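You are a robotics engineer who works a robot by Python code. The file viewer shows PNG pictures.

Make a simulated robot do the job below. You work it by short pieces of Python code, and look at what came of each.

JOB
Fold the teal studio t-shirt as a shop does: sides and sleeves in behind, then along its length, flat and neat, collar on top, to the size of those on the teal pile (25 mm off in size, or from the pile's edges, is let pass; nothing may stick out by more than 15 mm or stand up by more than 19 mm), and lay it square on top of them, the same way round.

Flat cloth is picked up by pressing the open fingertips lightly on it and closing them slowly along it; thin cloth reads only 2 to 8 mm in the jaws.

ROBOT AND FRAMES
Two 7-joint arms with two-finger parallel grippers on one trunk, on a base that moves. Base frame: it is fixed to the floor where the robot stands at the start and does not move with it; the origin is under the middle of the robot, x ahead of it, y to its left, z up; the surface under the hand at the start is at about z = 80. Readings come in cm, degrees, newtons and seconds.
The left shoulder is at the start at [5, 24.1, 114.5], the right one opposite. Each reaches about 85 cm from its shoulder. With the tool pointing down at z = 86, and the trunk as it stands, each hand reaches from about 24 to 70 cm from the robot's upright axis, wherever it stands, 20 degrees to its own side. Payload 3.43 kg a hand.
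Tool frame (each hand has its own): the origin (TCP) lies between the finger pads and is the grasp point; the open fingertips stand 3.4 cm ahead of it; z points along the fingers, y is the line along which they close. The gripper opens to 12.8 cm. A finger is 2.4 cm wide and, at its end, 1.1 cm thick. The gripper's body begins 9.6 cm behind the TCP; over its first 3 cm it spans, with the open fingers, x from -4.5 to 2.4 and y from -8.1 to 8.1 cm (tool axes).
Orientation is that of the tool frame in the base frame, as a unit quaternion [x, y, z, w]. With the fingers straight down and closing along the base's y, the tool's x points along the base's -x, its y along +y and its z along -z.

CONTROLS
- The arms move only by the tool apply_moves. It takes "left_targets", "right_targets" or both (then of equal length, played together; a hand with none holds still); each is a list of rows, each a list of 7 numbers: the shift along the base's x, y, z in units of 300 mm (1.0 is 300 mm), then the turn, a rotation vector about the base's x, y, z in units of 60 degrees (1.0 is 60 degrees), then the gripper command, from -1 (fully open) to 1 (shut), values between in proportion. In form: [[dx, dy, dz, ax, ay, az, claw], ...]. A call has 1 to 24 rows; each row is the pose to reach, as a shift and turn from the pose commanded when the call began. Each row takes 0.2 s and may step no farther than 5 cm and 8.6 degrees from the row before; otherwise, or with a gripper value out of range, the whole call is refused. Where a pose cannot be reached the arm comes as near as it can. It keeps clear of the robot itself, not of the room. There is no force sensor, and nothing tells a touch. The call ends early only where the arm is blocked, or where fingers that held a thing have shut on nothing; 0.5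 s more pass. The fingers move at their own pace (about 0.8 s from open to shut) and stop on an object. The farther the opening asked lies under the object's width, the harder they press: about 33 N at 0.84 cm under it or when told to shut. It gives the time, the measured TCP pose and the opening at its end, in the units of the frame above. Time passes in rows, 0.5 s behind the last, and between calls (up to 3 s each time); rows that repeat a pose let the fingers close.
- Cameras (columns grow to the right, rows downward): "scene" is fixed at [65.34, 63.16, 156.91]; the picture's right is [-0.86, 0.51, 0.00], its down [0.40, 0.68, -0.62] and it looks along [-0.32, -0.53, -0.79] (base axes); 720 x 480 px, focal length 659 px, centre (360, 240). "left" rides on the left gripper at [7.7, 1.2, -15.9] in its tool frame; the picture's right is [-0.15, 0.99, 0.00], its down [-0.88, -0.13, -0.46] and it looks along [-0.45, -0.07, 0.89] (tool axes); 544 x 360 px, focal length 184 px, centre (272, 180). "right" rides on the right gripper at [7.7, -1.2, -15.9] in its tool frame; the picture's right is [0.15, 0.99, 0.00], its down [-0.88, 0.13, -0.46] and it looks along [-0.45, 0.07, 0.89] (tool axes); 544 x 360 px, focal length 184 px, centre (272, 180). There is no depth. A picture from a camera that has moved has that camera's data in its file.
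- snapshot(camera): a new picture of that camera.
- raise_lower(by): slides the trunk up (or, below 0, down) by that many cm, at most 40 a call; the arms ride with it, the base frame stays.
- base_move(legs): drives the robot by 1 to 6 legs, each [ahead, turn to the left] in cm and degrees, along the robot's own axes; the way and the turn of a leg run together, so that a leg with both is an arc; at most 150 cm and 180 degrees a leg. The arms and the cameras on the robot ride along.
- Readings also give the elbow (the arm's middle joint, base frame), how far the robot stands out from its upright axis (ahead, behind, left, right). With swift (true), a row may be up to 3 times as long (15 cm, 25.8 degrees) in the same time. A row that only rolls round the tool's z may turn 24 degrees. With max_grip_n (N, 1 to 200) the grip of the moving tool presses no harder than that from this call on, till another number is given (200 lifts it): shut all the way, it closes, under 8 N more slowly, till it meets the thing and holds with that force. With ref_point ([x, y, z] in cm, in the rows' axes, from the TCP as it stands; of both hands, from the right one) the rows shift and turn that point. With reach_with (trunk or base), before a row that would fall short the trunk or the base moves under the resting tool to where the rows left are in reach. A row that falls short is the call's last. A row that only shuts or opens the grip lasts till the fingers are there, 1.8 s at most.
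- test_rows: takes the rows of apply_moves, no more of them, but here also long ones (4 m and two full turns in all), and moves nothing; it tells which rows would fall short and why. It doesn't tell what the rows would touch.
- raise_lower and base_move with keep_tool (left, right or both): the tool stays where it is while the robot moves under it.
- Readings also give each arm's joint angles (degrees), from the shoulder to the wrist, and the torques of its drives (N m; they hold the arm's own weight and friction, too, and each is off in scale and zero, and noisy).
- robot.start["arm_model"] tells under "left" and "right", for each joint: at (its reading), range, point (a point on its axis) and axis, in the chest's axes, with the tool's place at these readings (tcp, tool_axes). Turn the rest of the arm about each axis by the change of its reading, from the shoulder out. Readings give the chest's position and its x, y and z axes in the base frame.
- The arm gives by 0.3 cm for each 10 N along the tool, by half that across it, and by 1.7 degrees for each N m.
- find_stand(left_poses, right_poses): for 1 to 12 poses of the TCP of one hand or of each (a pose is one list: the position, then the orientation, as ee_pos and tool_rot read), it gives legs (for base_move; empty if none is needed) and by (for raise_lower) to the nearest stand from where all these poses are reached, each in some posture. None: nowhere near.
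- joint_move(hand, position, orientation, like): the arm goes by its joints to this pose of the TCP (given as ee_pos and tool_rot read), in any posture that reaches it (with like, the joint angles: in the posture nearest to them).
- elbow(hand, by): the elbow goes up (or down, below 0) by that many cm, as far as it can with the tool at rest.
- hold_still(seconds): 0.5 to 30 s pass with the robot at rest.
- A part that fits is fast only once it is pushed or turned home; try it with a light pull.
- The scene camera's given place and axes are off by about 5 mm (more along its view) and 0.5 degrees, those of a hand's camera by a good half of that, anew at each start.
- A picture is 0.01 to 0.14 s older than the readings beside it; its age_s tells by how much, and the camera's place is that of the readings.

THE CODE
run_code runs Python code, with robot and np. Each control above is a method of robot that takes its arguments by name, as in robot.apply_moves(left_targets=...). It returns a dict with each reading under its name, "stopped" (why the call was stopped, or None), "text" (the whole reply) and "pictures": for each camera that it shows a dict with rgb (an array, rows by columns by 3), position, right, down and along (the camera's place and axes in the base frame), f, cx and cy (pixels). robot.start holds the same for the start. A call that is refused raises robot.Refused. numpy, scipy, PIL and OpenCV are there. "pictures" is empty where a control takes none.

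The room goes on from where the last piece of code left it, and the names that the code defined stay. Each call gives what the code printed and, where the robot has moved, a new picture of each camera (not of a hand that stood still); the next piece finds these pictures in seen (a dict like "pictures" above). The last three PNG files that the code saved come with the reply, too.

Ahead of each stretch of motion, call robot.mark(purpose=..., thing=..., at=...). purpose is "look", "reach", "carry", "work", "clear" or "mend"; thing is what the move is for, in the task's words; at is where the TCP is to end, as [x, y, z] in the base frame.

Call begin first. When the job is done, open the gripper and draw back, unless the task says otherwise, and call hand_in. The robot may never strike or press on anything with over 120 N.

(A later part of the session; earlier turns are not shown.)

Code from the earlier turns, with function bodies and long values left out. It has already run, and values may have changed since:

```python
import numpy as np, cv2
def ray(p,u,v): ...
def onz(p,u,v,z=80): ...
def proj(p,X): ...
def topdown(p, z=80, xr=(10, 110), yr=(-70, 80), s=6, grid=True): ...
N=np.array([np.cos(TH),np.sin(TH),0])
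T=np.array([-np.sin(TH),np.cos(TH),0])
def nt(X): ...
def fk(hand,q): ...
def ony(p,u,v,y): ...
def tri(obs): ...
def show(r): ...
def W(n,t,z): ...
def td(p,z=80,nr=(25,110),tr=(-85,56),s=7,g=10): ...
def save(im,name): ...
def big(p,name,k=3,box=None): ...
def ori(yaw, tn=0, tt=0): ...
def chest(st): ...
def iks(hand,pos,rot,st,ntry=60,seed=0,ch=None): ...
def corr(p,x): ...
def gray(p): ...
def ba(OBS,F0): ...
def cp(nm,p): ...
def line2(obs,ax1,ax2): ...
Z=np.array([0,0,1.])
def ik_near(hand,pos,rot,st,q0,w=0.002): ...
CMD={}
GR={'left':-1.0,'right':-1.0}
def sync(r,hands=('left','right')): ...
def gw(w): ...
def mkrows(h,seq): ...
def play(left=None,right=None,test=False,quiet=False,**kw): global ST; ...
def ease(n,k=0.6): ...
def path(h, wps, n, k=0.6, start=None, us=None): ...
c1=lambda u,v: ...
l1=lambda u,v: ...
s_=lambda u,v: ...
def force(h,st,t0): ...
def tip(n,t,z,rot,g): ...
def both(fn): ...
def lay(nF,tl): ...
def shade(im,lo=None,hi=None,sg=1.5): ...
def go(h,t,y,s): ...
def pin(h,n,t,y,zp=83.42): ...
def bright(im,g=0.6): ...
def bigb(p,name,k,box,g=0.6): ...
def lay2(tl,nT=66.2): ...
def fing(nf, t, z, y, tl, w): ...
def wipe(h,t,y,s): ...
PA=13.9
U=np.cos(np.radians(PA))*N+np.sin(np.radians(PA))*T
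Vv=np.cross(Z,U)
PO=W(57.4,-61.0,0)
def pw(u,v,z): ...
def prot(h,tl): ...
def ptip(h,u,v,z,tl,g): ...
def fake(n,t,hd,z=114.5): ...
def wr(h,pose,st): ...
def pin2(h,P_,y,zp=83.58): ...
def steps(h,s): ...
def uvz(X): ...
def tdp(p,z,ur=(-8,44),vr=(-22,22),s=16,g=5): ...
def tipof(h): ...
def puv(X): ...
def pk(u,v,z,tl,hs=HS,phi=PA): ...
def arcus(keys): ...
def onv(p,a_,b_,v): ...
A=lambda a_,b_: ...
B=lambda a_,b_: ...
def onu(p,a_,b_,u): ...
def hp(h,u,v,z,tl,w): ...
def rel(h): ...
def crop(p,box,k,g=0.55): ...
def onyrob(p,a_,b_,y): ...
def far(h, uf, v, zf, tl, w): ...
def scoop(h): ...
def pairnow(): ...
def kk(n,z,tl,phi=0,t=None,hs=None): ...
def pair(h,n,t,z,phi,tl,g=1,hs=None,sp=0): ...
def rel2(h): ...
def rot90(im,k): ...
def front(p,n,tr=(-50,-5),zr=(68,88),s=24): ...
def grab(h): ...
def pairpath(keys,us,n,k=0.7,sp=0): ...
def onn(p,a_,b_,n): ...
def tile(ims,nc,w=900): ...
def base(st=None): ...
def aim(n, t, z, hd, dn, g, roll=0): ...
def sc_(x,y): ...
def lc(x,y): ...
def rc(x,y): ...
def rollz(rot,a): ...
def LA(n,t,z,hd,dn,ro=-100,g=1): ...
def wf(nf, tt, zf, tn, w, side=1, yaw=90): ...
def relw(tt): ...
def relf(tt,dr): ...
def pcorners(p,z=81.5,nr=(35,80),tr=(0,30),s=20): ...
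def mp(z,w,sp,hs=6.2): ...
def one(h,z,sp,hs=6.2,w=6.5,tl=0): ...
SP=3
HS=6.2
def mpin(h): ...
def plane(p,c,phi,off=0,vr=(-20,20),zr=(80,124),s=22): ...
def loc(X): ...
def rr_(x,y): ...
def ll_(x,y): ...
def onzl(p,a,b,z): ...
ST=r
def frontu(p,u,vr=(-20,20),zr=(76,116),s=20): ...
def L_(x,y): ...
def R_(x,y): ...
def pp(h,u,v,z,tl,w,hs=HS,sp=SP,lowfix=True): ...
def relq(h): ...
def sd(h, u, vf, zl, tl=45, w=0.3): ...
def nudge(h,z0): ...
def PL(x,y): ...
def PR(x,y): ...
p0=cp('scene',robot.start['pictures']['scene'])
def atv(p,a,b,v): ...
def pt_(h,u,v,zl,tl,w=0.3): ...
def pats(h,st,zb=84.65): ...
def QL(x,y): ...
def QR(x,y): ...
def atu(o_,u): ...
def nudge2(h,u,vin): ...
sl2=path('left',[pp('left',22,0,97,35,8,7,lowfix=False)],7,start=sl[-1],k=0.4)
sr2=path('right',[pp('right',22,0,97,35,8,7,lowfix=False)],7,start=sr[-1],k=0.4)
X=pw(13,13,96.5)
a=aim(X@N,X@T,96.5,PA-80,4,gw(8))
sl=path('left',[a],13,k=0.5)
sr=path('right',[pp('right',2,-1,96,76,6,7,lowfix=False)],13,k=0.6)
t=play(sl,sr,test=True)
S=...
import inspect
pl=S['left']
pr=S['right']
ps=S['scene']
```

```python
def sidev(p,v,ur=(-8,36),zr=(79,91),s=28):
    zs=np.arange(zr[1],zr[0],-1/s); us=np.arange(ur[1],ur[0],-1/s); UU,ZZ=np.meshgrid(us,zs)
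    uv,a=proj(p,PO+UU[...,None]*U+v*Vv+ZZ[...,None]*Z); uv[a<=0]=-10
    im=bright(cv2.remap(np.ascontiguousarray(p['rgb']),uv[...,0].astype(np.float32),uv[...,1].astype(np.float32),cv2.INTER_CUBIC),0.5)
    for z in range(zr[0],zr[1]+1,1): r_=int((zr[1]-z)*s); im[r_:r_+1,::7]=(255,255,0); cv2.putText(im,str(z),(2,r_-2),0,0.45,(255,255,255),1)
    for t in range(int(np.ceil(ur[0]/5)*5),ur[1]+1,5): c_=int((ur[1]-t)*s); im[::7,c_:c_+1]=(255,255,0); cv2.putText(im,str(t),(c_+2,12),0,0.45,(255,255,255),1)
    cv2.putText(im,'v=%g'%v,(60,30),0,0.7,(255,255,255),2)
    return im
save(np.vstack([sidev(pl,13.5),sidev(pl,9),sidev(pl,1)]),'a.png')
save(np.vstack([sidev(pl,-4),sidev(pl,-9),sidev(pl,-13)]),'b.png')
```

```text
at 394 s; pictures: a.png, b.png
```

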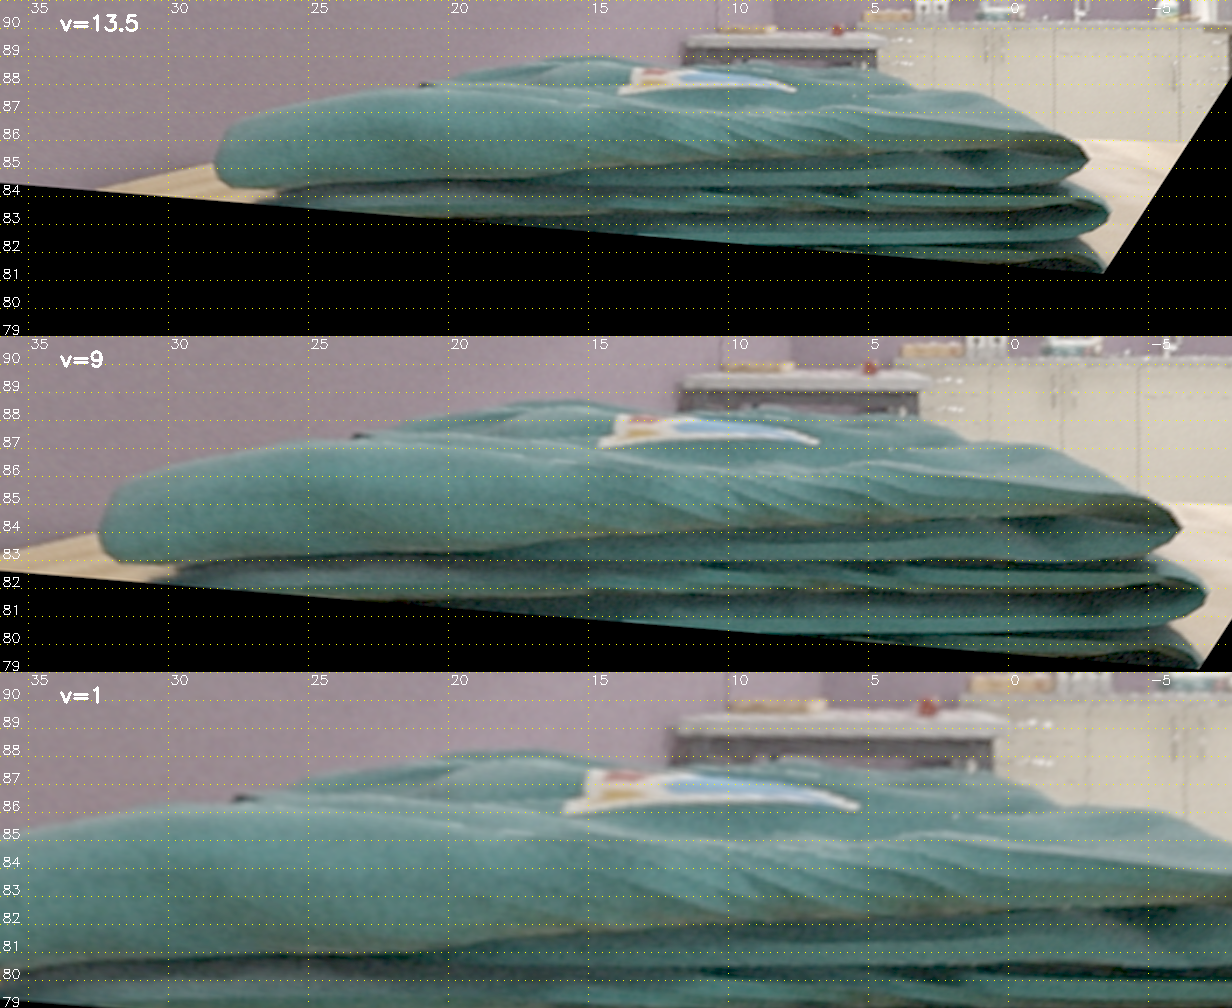

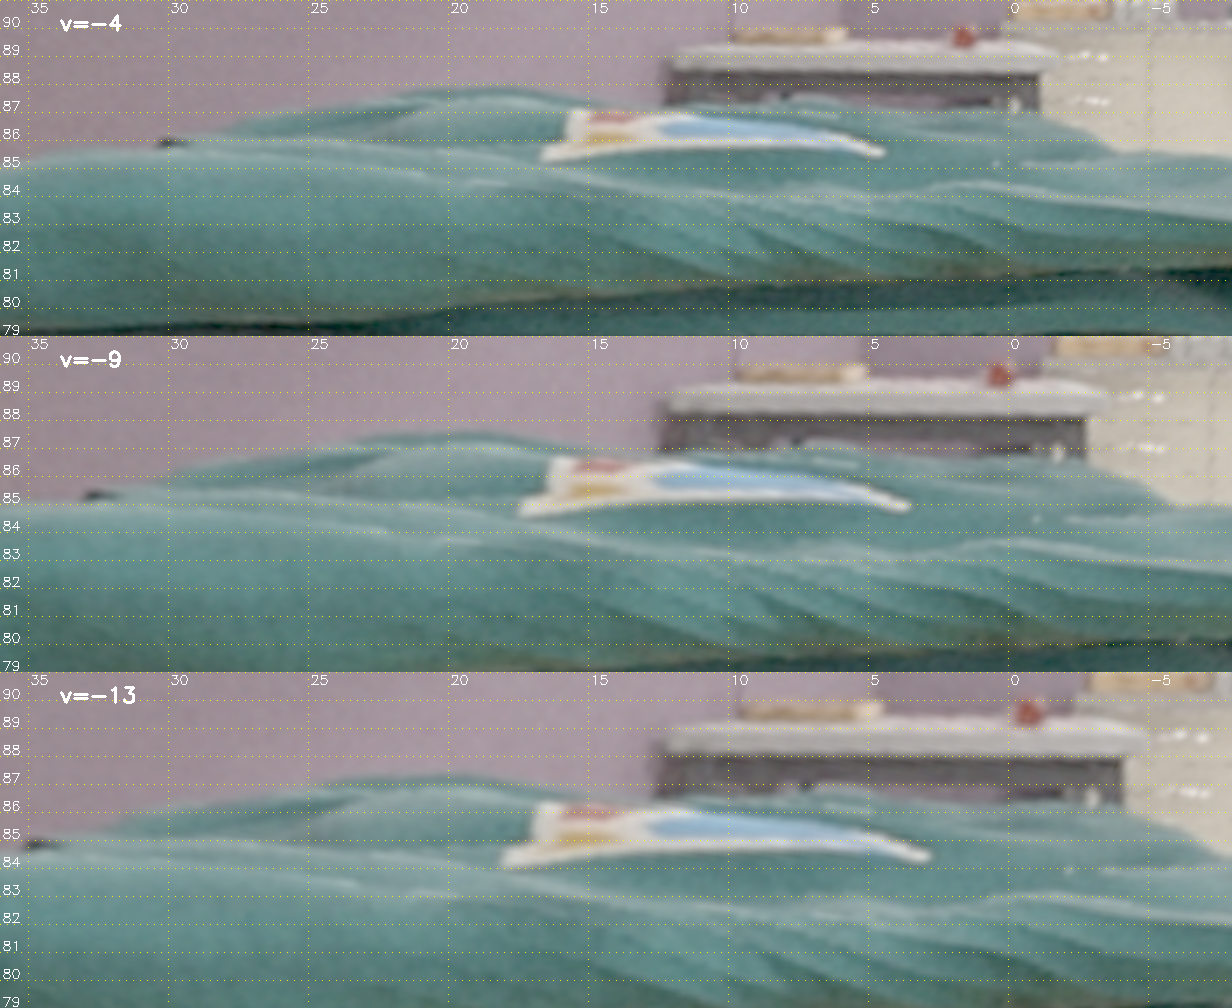

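```python
def gridcrop(p,box,k,g=0.55,step=10):
    im=crop(p,box,k,g).copy()
    for x in range(int(np.ceil(box[0]/step)*step),box[2],step):
        c=int((x-box[0]+0.5)*k); im[::6,c]=(255,255,0); cv2.putText(im,str(x),(c+2,12),0,0.4,(255,255,255),1)
    for y in range(int(np.ceil(box[1]/step)*step),box[3],step):
        r=int((y-box[1]+0.5)*k); im[r,::6]=(255,255,0); cv2.putText(im,str(y),(2,r-2),0,0.4,(255,255,255),1)
    return im
save(gridcrop(pl,(170,55,350,110),7),'a.png')
save(gridcrop(pr,(260,80,420,245),6),'b.png')
```

```text
at 394 s; pictures: a.png, b.png
```

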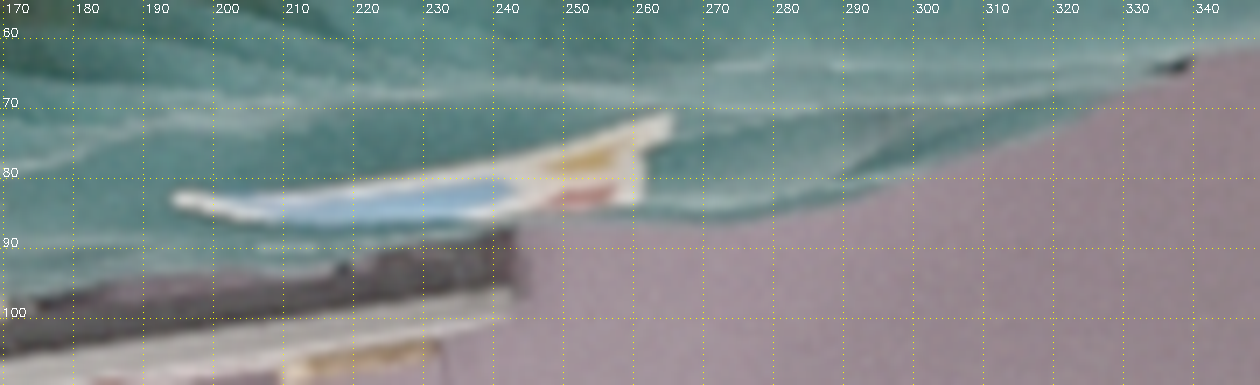

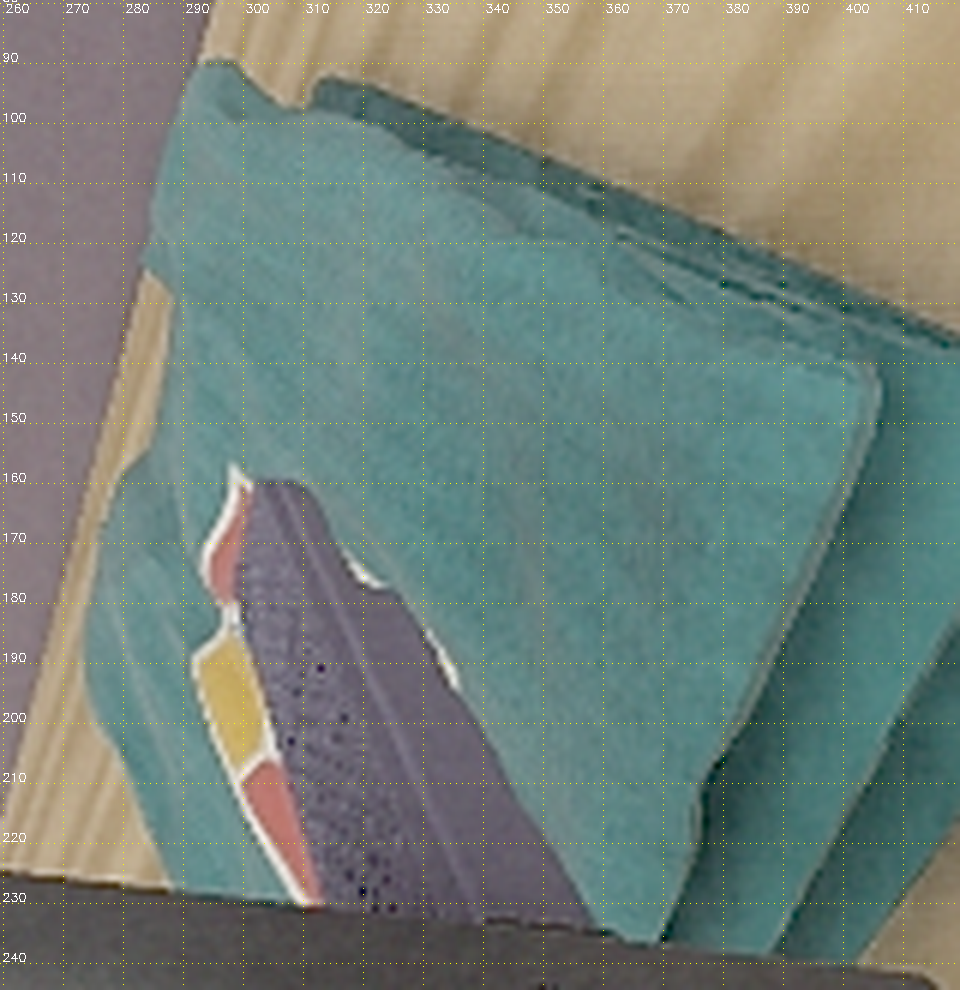

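```python
for nm,a,b in [('far-left corner',(265,71),(291.3,189)),('ridge',(261.3,83),(293.2,172.5)),('notch',(260.5,77),(296.5,181))]:
    X,e=tri([(pl,*a),(pr,*b)]); print(nm,puv(X),e)
for px in [(272,84),(272,86),(290,83),(300,79),(228,86.5),(212,93),(190,93),(337,64)]:
    print(px,[atv(pl,*px,v).tolist() for v in (4,0,-5,-10)])
```

```text
far-left corner [15.29  4.55 86.49] [array([0.1, 0.2]), array([0.1, 0. ])]
ridge [15.03  0.2  87.26] [array([-0.6, -1. ]), array([-0.8, -0.2])]
notch [14.71  2.   86.46] [array([-1.6, -2.4]), array([-1.7, -0.5])]
(272, 84) [[16.08, 4.0, 88.07], [16.8, 0.0, 87.77], [17.7, -5.0, 87.39], [18.6, -10.0, 87.02]]
(272, 86) [[16.05, 4.0, 88.32], [16.76, 0.0, 88.05], [17.65, -5.0, 87.72], [18.54, -10.0, 87.38]]
(290, 83) [[18.65, 4.0, 88.29], [19.73, 0.0, 88.02], [21.09, -5.0, 87.68], [22.44, -10.0, 87.34]]
(300, 79) [[20.15, 4.0, 87.98], [21.44, 0.0, 87.67], [23.06, -5.0, 87.28], [24.67, -10.0, 86.89]]
(228, 86.5) [[10.06, 4.0, 87.56], [9.93, 0.0, 87.19], [9.77, -5.0, 86.73], [9.61, -10.0, 86.26]]
(212, 93) [[7.78, 4.0, 88.04], [7.33, 0.0, 87.74], [6.77, -5.0, 87.36], [6.2, -10.0, 86.98]]
(190, 93) [[4.98, 4.0, 87.65], [4.14, 0.0, 87.29], [3.09, -5.0, 86.84], [2.03, -10.0, 86.39]]
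(337, 64) [[25.71, 4.0, 86.82], [27.79, -0.0, 86.34], [30.38, -5.0, 85.75], [32.97, -10.0, 85.15]]
at 394 s; pictures: none, as the robot has not moved
```

```python
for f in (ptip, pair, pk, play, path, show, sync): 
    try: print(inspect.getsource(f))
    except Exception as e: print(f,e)
print(HS,SP)
for h in ('left','right'):
    P,R,g=CMD[h][:3]; print(h,puv(P),g,[np.round([R.as_matrix()[:,i]@U,R.as_matrix()[:,i]@Vv,R.as_matrix()[2,i]],2) for i in range(3)])
P,R,g=pt_('right',18,0,85,22); print(puv(P),g,[np.round([R.as_matrix()[:,i]@U,R.as_matrix()[:,i]@Vv,R.as_matrix()[2,i]],2) for i in range(3)])
```

```text
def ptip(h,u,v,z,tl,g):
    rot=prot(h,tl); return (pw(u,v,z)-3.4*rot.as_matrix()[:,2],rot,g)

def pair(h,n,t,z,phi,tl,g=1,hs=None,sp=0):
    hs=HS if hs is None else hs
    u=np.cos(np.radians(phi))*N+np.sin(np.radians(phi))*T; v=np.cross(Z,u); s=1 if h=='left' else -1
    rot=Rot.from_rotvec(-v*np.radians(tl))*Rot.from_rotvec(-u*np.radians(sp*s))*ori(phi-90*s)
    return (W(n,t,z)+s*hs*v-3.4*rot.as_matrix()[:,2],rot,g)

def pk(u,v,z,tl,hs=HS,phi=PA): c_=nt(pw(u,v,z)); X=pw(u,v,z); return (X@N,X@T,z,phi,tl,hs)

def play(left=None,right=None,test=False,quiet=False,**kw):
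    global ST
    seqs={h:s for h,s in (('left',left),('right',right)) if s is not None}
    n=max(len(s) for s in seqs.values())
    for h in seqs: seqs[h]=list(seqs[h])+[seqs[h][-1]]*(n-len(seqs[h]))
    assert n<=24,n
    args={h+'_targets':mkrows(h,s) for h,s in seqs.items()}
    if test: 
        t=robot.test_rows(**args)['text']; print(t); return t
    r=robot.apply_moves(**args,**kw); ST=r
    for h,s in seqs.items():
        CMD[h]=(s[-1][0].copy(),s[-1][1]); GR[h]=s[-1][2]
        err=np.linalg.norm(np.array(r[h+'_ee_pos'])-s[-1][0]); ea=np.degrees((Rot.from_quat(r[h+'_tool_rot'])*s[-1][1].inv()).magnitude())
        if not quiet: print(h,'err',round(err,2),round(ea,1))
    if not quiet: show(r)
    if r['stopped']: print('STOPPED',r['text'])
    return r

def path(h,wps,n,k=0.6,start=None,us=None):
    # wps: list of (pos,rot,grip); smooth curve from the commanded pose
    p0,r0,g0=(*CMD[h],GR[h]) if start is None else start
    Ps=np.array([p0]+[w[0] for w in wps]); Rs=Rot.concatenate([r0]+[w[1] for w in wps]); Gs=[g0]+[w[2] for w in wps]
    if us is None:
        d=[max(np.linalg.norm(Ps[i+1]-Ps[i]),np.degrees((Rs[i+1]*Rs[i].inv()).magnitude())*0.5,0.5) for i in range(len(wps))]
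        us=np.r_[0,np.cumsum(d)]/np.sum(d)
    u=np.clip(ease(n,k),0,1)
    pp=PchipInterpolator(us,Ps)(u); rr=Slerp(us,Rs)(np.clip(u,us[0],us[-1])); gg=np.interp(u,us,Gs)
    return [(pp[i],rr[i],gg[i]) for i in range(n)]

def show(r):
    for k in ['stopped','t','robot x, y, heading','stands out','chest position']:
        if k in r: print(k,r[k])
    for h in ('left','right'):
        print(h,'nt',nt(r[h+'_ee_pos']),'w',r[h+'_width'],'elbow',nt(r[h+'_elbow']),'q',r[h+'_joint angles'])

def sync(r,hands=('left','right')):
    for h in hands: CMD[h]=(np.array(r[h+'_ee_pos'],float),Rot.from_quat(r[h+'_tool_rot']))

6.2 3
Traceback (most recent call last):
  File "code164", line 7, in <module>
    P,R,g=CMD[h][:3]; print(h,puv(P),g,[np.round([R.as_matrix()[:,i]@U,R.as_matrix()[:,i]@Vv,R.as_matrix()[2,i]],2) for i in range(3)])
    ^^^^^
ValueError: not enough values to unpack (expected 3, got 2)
at 394 s; pictures: none, as the robot has not moved
```

```python
def ax(R): return [np.round([R.as_matrix()[:,i]@U,R.as_matrix()[:,i]@Vv,R.as_matrix()[2,i]],2).tolist() for i in range(3)]
for h in ('left','right'):
    P,R=CMD[h]; print(h,puv(P),GR[h],ax(R))
P,R,g=pt_('right',18,0,85,22); print(puv(P),g,ax(R))
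P,R,g=pt_('left',18,0,85,22); print(puv(P),g,ax(R))
show(ST)
print(puv(np.array(ST['chest position'])))
```

```text
left [12.41 16.34 96.74] -0.25 [[-0.01, 0.07, -1.0], [0.98, 0.17, -0.0], [0.17, -0.98, -0.07]]
right [-1.29 -8.18 96.82] 0.0625 [[0.05, -1.0, -0.01], [-0.24, -0.0, -0.97], [0.97, 0.05, -0.24]]
[17.1  -0.   88.62] 0.953125 [[0.0, -1.0, 0.0], [-0.93, -0.0, -0.37], [0.37, -0.0, -0.93]]
[17.1  -0.   88.62] 0.953125 [[-0.0, 1.0, -0.0], [0.93, 0.0, 0.37], [0.37, -0.0, -0.93]]
stopped None
t 394.1
robot x, y, heading [29.71, -47.4, 22.7]
stands out [64.0, 28.0, 54.0, 54.0]
chest position [29.71, -47.01, 114.6]
left nt [ 65.6 -42.1  96.7] w 7.96 elbow [ 28.5  -8.6 100.1] q [41.8, 51.0, -48.9, 86.5, 148.0, -39.0, -87.9]
right nt [ 58.1 -69.2  96.8] w 5.92 elbow [  30.8 -103.7  112.6] q [86.8, 52.9, -115.1, 133.5, -14.3, -62.8, 14.5]
[-47.27  17.74 114.6 ]
at 394 s; pictures: none, as the robot has not moved
```

```python
s1=path('right',[pt_('right',8,-4,92.5,48),pt_('right',14.3,-0.3,88.6,26)],11,k=0.6)
st=[(14.5,-0.3,25,0),(18.8,-0.7,28,0),(21.5,-8,33,0),(17,-8.5,28,0)]
sp_=pats('right',st)
print(len(sp_))
play(right=s1+sp_[1:13],test=True)
play(right=[sp_[i] for i in (3,10,17,24)],test=True)
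```

```text
28
every row is in reach
every row is in reach
at 394 s; pictures: scene
```

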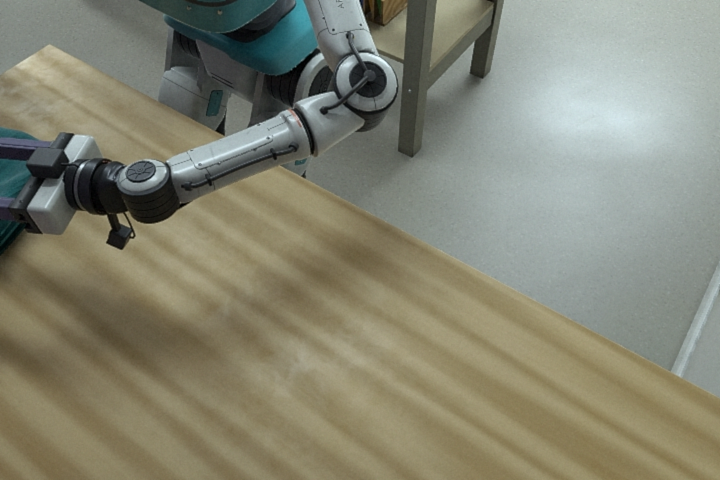

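```python
robot.mark(purpose="work",thing="teal t-shirt (pat it flat on the pile)",at=[float(x) for x in sp_[10][0]])
r=play(right=s1+sp_[1:14])
pl=cp('left',robot.snapshot(camera='left')['pictures']['left']); pr=cp('right',robot.snapshot(camera='right')['pictures']['right'])
save(np.vstack([sidev(pl,9),sidev(pl,0),sidev(pl,-9)]),'a.png')
save(tdp(pr,86),'b.png')
```

```text
right err 0.07 0.3
stopped None
t 399.3
robot x, y, heading [29.71, -47.4, 22.7]
stands out [72.0, 28.0, 54.0, 32.0]
chest position [29.72, -47.0, 114.6]
left nt [ 65.6 -42.1  96.7] w 7.96 elbow [ 28.5  -8.6 100.1] q [41.9, 51.0, -49.0, 86.5, 148.0, -39.0, -87.8]
right nt [ 75.8 -59.1  91.6] w 0.24 elbow [ 42.3 -81.5 117. ] q [95.5, 5.5, -106.9, 54.3, 86.7, -55.8, -52.3]
at 399 s; pictures: scene, right, a.png, b.png
```

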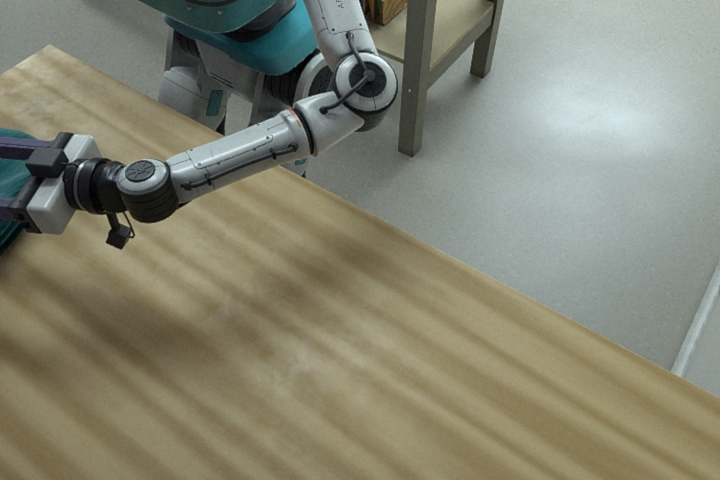

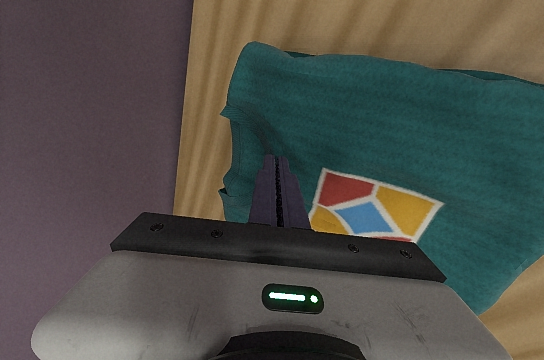

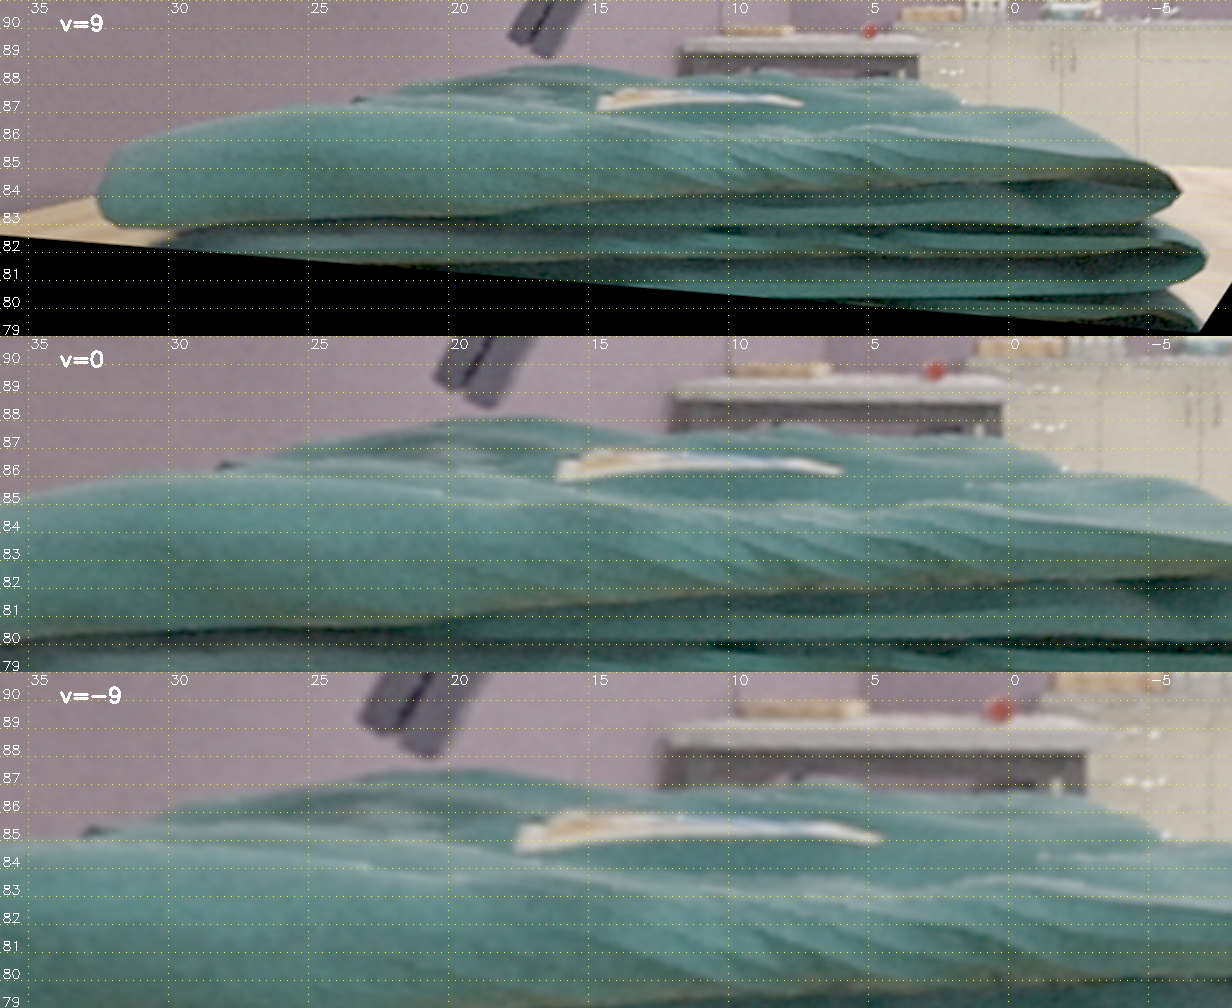

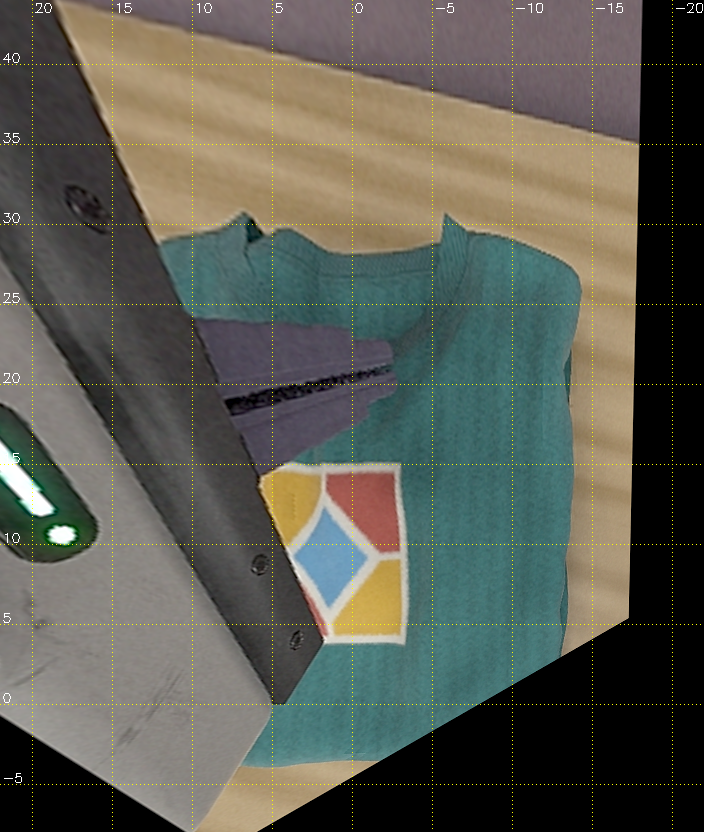

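```python
st=[(21.5,-7.8,33,0),(17.3,-8.0,28,0),(7.5,-10,24,0)]
sq=pats('right',st)
sq=[pt_('right',20.6,-5.6,88.7,31)]+sq[:14]+[pt_('right',11.5,-9.2,88.9,26)]+sq[14:]
print(len(sq),steps('right',sq))
robot.mark(purpose="work",thing="teal t-shirt (pat it flat on the pile)",at=[float(x) for x in sq[-4][0]])
r=play(right=sq)
pl=cp('left',robot.snapshot(camera='left')['pictures']['left']); pr=cp('right',robot.snapshot(camera='right')['pictures']['right'])
save(np.vstack([sidev(pl,9),sidev(pl,0),sidev(pl,-9)]),'a.png')
save(tdp(pr,86),'b.png')
```

```text
23 (np.float64(4.05), np.float64(3.8))
right err 0.01 0.2
stopped None
t 404.2
robot x, y, heading [29.71, -47.4, 22.7]
stands out [64.0, 28.0, 54.0, 45.0]
chest position [29.7, -47.02, 114.53]
left nt [ 65.5 -42.1  96.7] w 7.96 elbow [ 28.5  -8.6 100. ] q [41.9, 51.1, -49.0, 86.6, 147.9, -39.0, -87.7]
right nt [ 66.1 -69.1  91.7] w 0.24 elbow [ 38.3 -94.3 119.8] q [102.3, 30.2, -109.8, 89.7, 83.1, -59.3, -42.7]
at 404 s; pictures: scene, right, a.png, b.png
```

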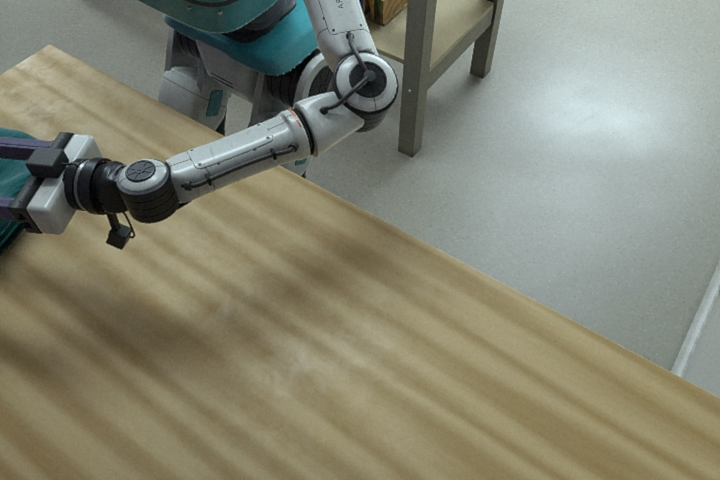

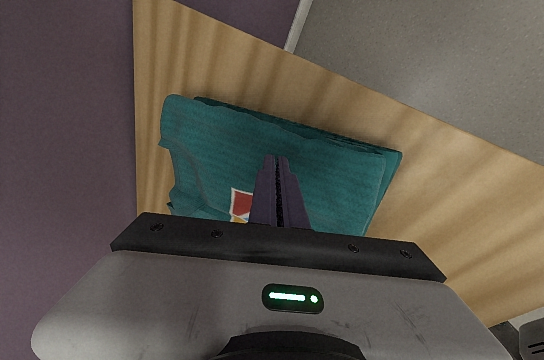

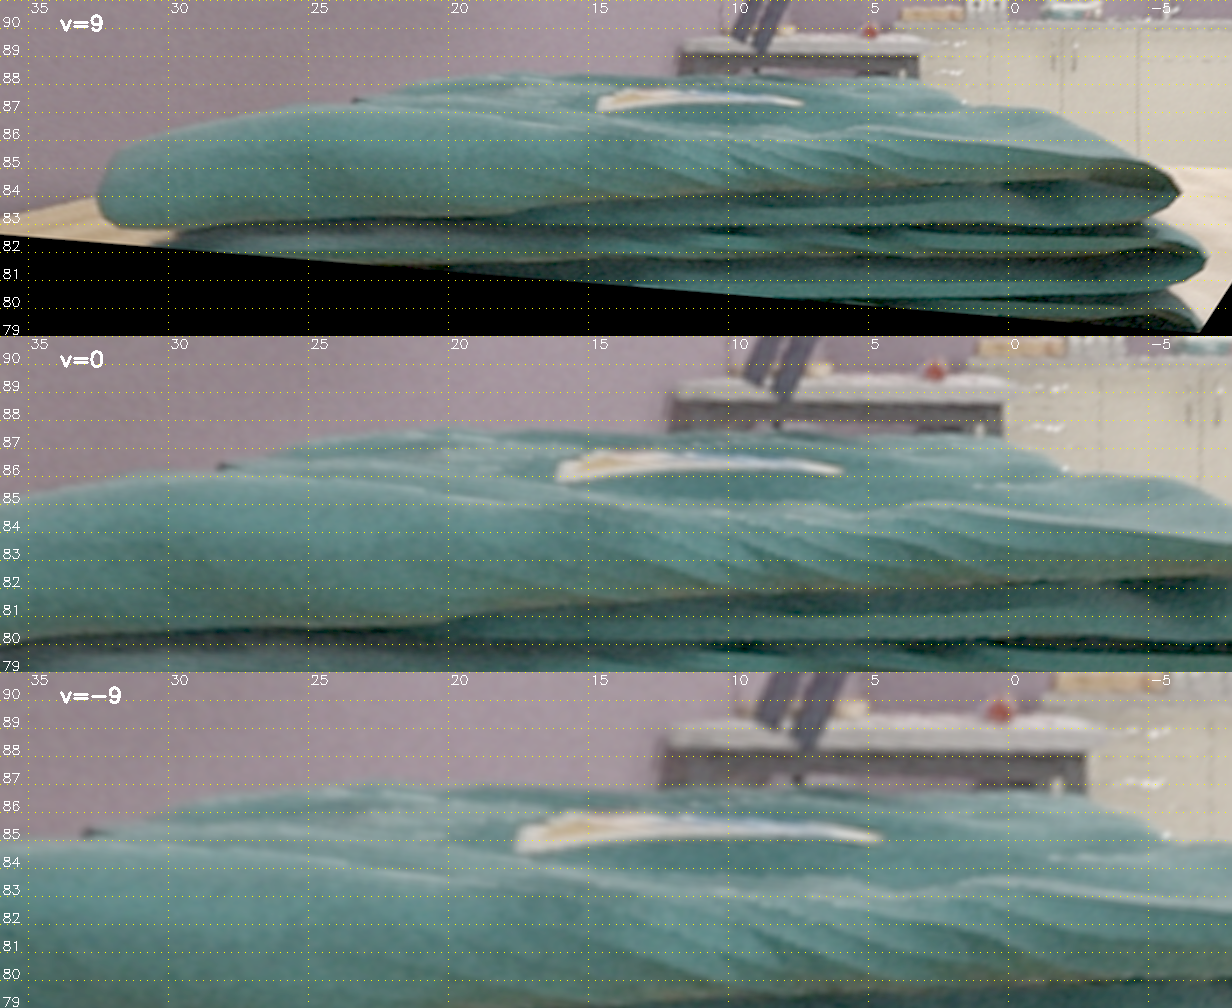

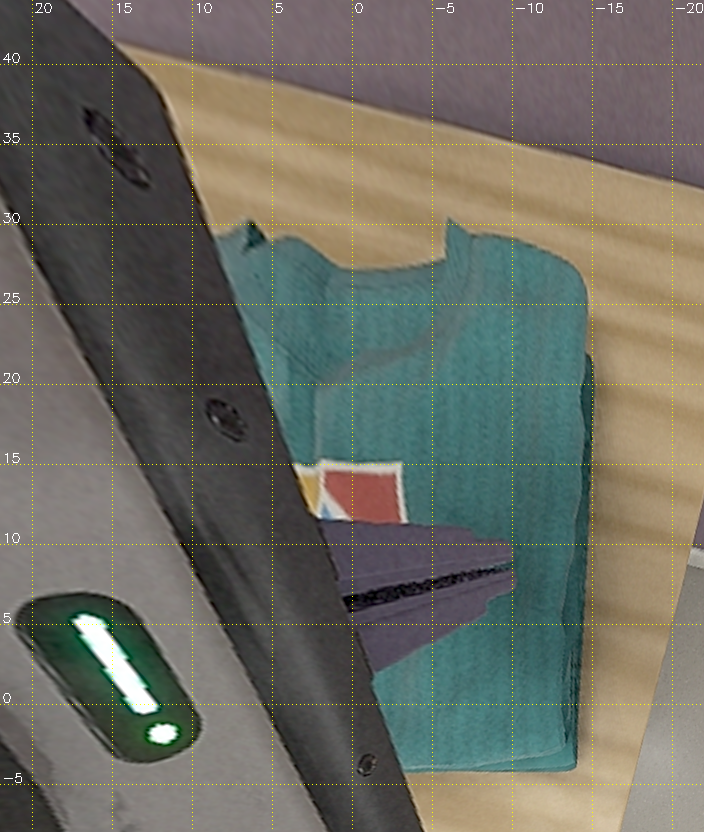

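```python
PL,RL=CMD['left']
st=[(20,9.3,36,0.3),(24.3,9.3,42,0.3)]
sq=pats('right',st)
s1=path('right',[pt_('right',12,-2,90.2,29),pt_('right',19.5,8.6,88.8,36)],9,k=0.5)
sl=path('left',[(PL+9*Vv+0.0*Z,RL,GR['left'])],7,k=0.6)
print(steps('right',s1+sq[1:]))
play(left=sl,right=s1+sq[1:],test=True)
```

```text
(np.float64(3.12), np.float64(4.5))
every row is in reach
at 404 s; pictures: scene
```

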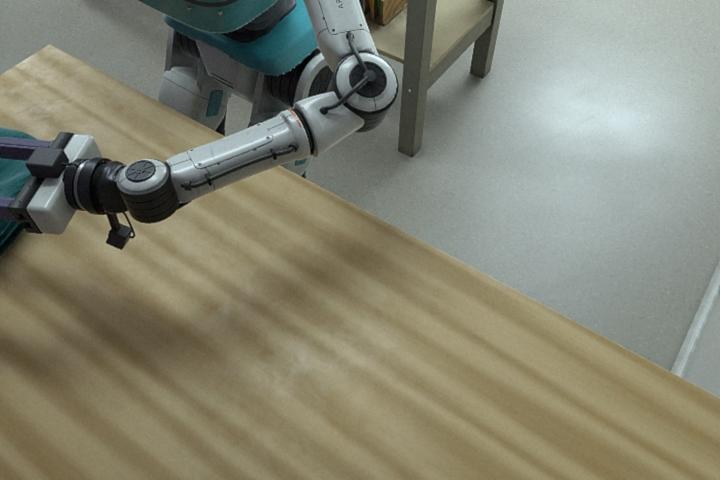

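```python
robot.mark(purpose="work",thing="teal t-shirt (pat it flat on the pile)",at=[float(x) for x in sq[-4][0]])
pl_old=pl
r=play(left=sl,right=s1+sq[1:])
pl=cp('left',robot.snapshot(camera='left')['pictures']['left']); pr=cp('right',robot.snapshot(camera='right')['pictures']['right'])
print(puv(pl['position']),puv(pr['position']))
save(np.vstack([sidev(pl,12),sidev(pl,9),sidev(pl,0),sidev(pl,-9)]),'a.png')
save(tdp(pr,85.5),'b.png')
```

```text
left err 0.06 0.1
right err 0.03 0.1
stopped None
t 408.9
robot x, y, heading [29.71, -47.4, 22.7]
stands out [73.0, 28.0, 56.0, 30.0]
chest position [29.71, -47.01, 114.54]
left nt [ 63.4 -33.4  96.7] w 7.96 elbow [24.2 -7.  98.6] q [27.8, 54.1, -27.8, 84.1, 142.6, -53.6, -85.5]
right nt [ 77.3 -46.8  91.5] w 0.24 elbow [ 41.6 -72.  114.6] q [91.5, -12.2, -109.3, 41.7, 73.3, -47.2, -37.9]
[10.99 41.33 90.23] [ 12.93   1.23 104.3 ]
at 409 s; pictures: scene, right, left, a.png, b.png
```

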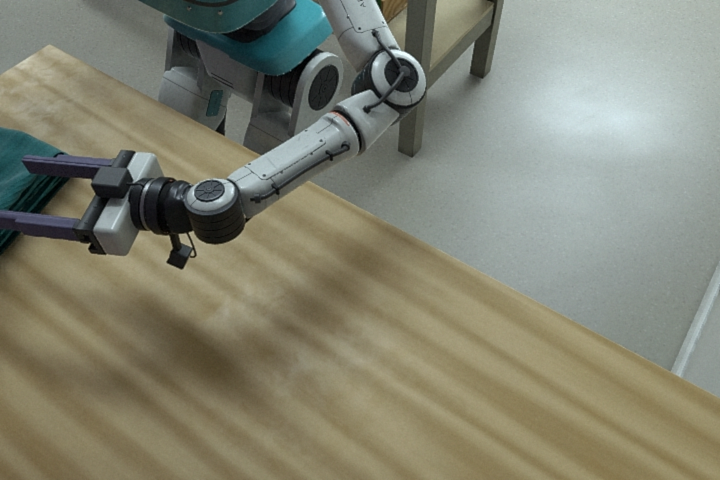

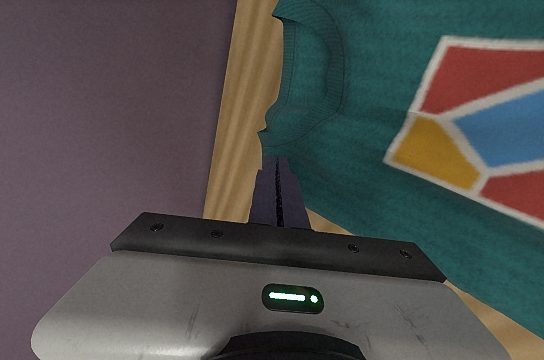

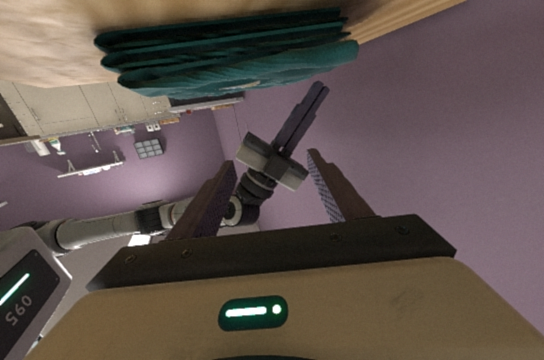

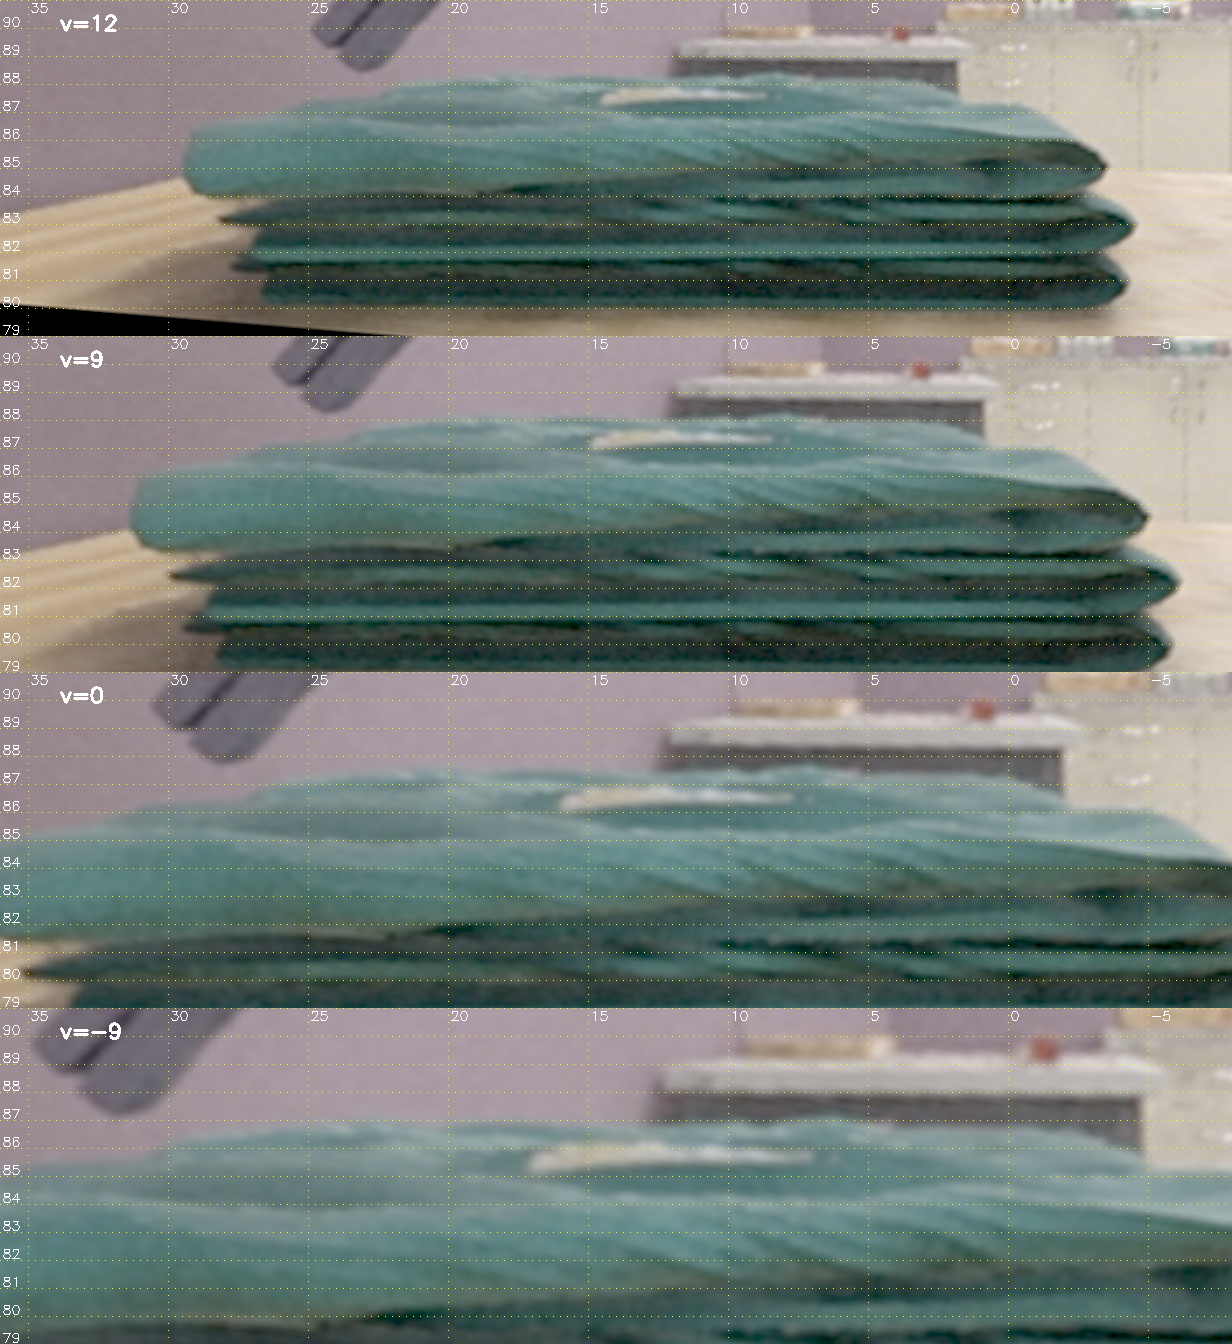

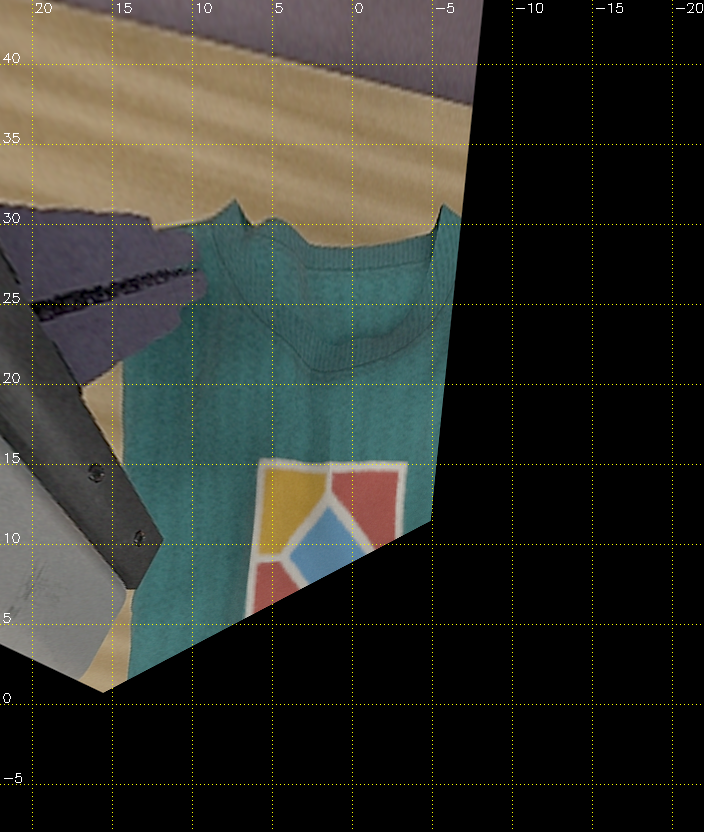

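```python
ps=cp('scene',robot.snapshot(camera='scene')['pictures']['scene'])
try: p0c=p0 if 'cal' in p0 else p0
except Exception as e: print(e)
print(p0['position'],ps['position'],robot.start['pictures']['scene']['position'])
pst=cp('scene',robot.start['pictures']['scene'])
save(np.hstack([gridcrop(pst,(0,100,130,300),5),gridcrop(ps,(0,100,130,300),5)]),'a.png')
save(np.hstack([tdp(pst,81,ur=(-10,26),vr=(-4,22),s=24),tdp(ps,81,ur=(-10,26),vr=(-4,22),s=24)]),'b.png')
```

```text
[ 65.26025406  63.33089544 156.97812902] [ 65.26025406  63.33089544 156.97812902] [ 65.34  63.16 156.91]
at 409 s; pictures: a.png, b.png
```

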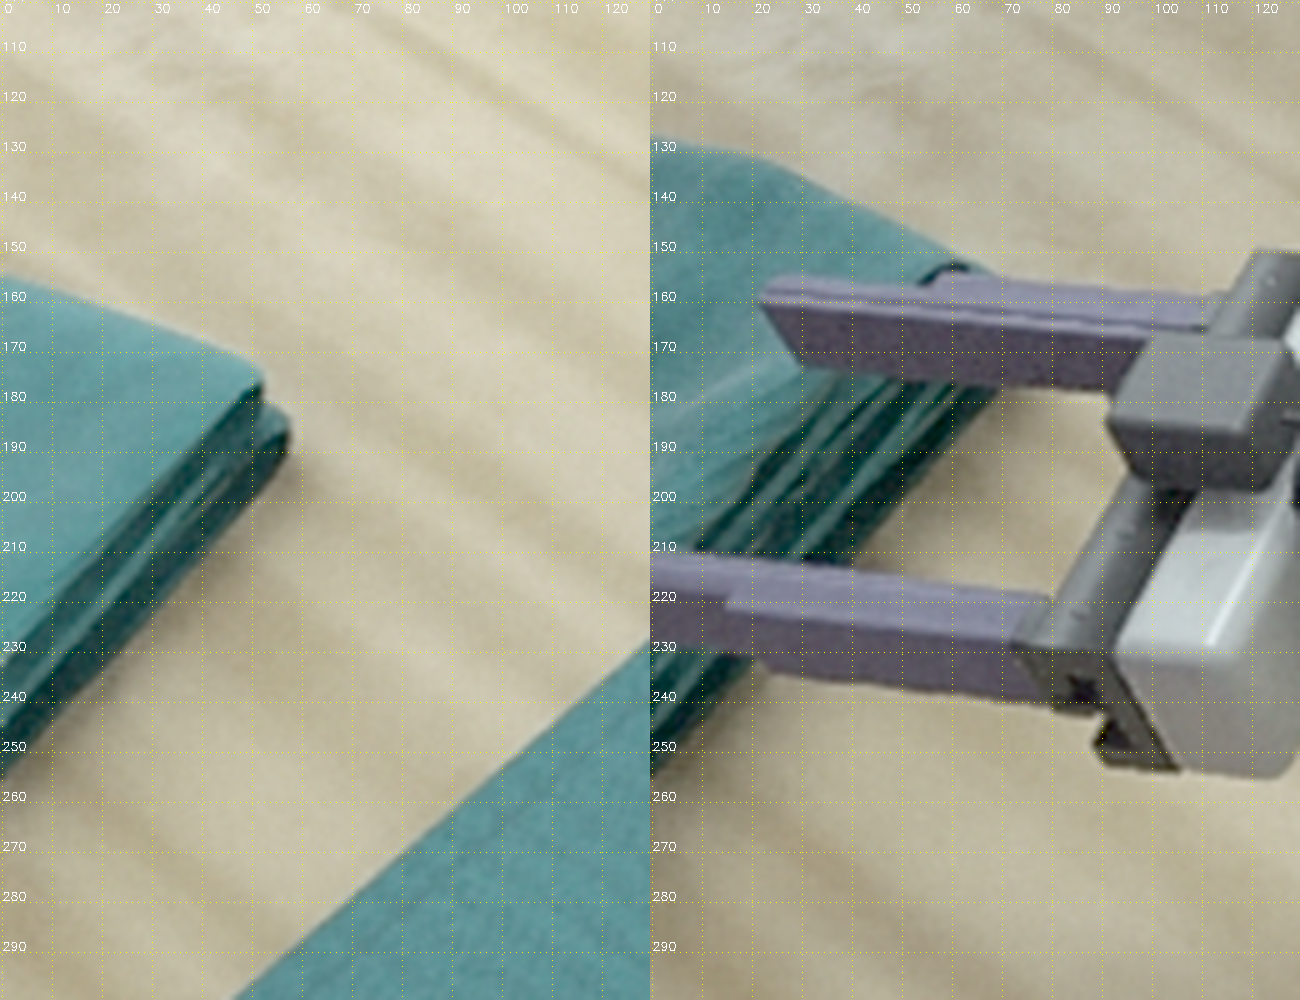

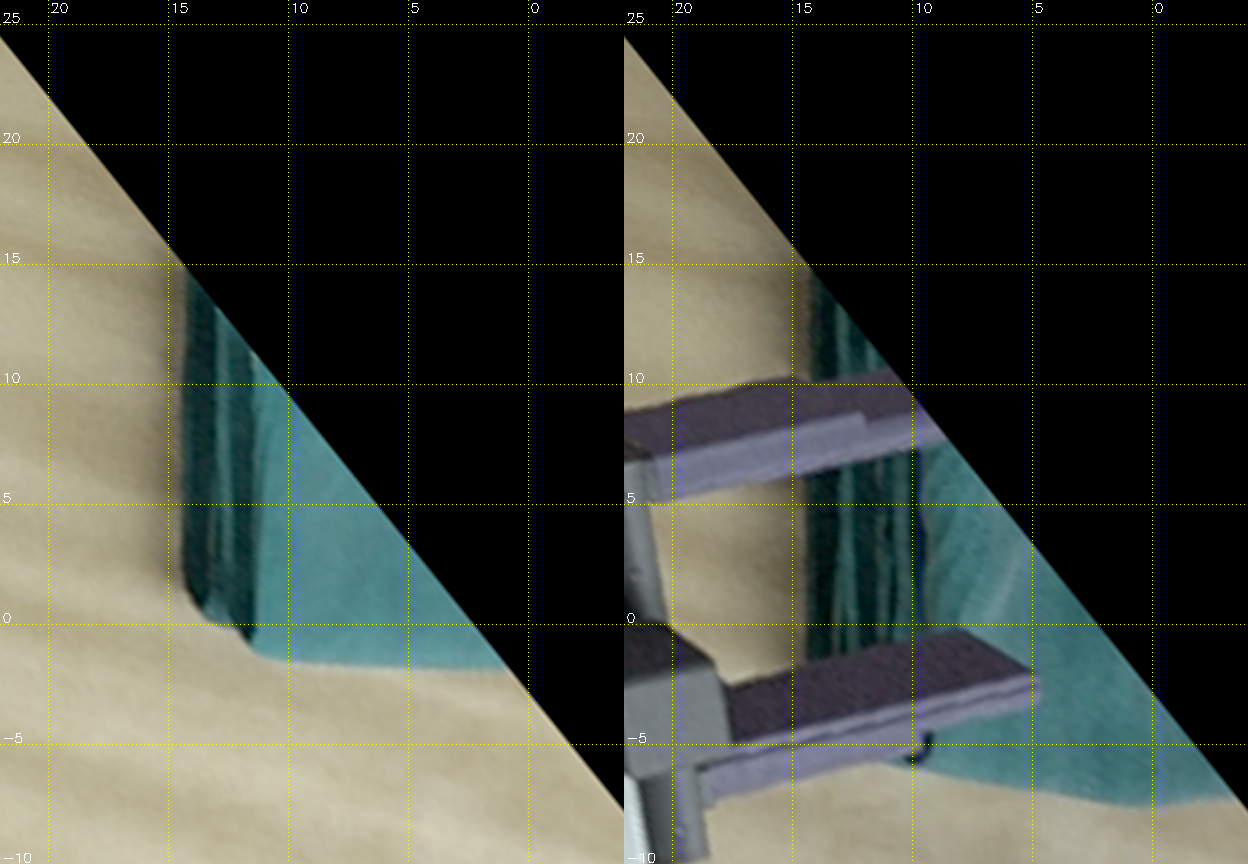

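```python
PL,RL=CMD['left']
gr=ptip('right',1,-1.5,107,28,-1)
sr=path('right',[ptip('right',20,7.5,95,38,0.3),gr],13,k=0.6)
gl=(PL+9*Vv-14*U+8*Z,RL,-1)
sl=path('left',[gl],13,k=0.6)
print(steps('right',sr),steps('left',sl))
print(proj(ps,gl[0]+3.4*RL.as_matrix()[:,2]), proj(ps,pw(-4.5,14,81)))
play(left=sl,right=sr,test=True)
```

```text
(np.float64(3.25), np.float64(1.4)) (np.float64(1.9), np.float64(0.0))
(array([115.13855611,  83.75756475]), np.float64(81.15109258821296)) (array([ 78.47339899, 164.01012873]), np.float64(105.30512184726825))
every row is in reach
at 409 s; pictures: scene
```

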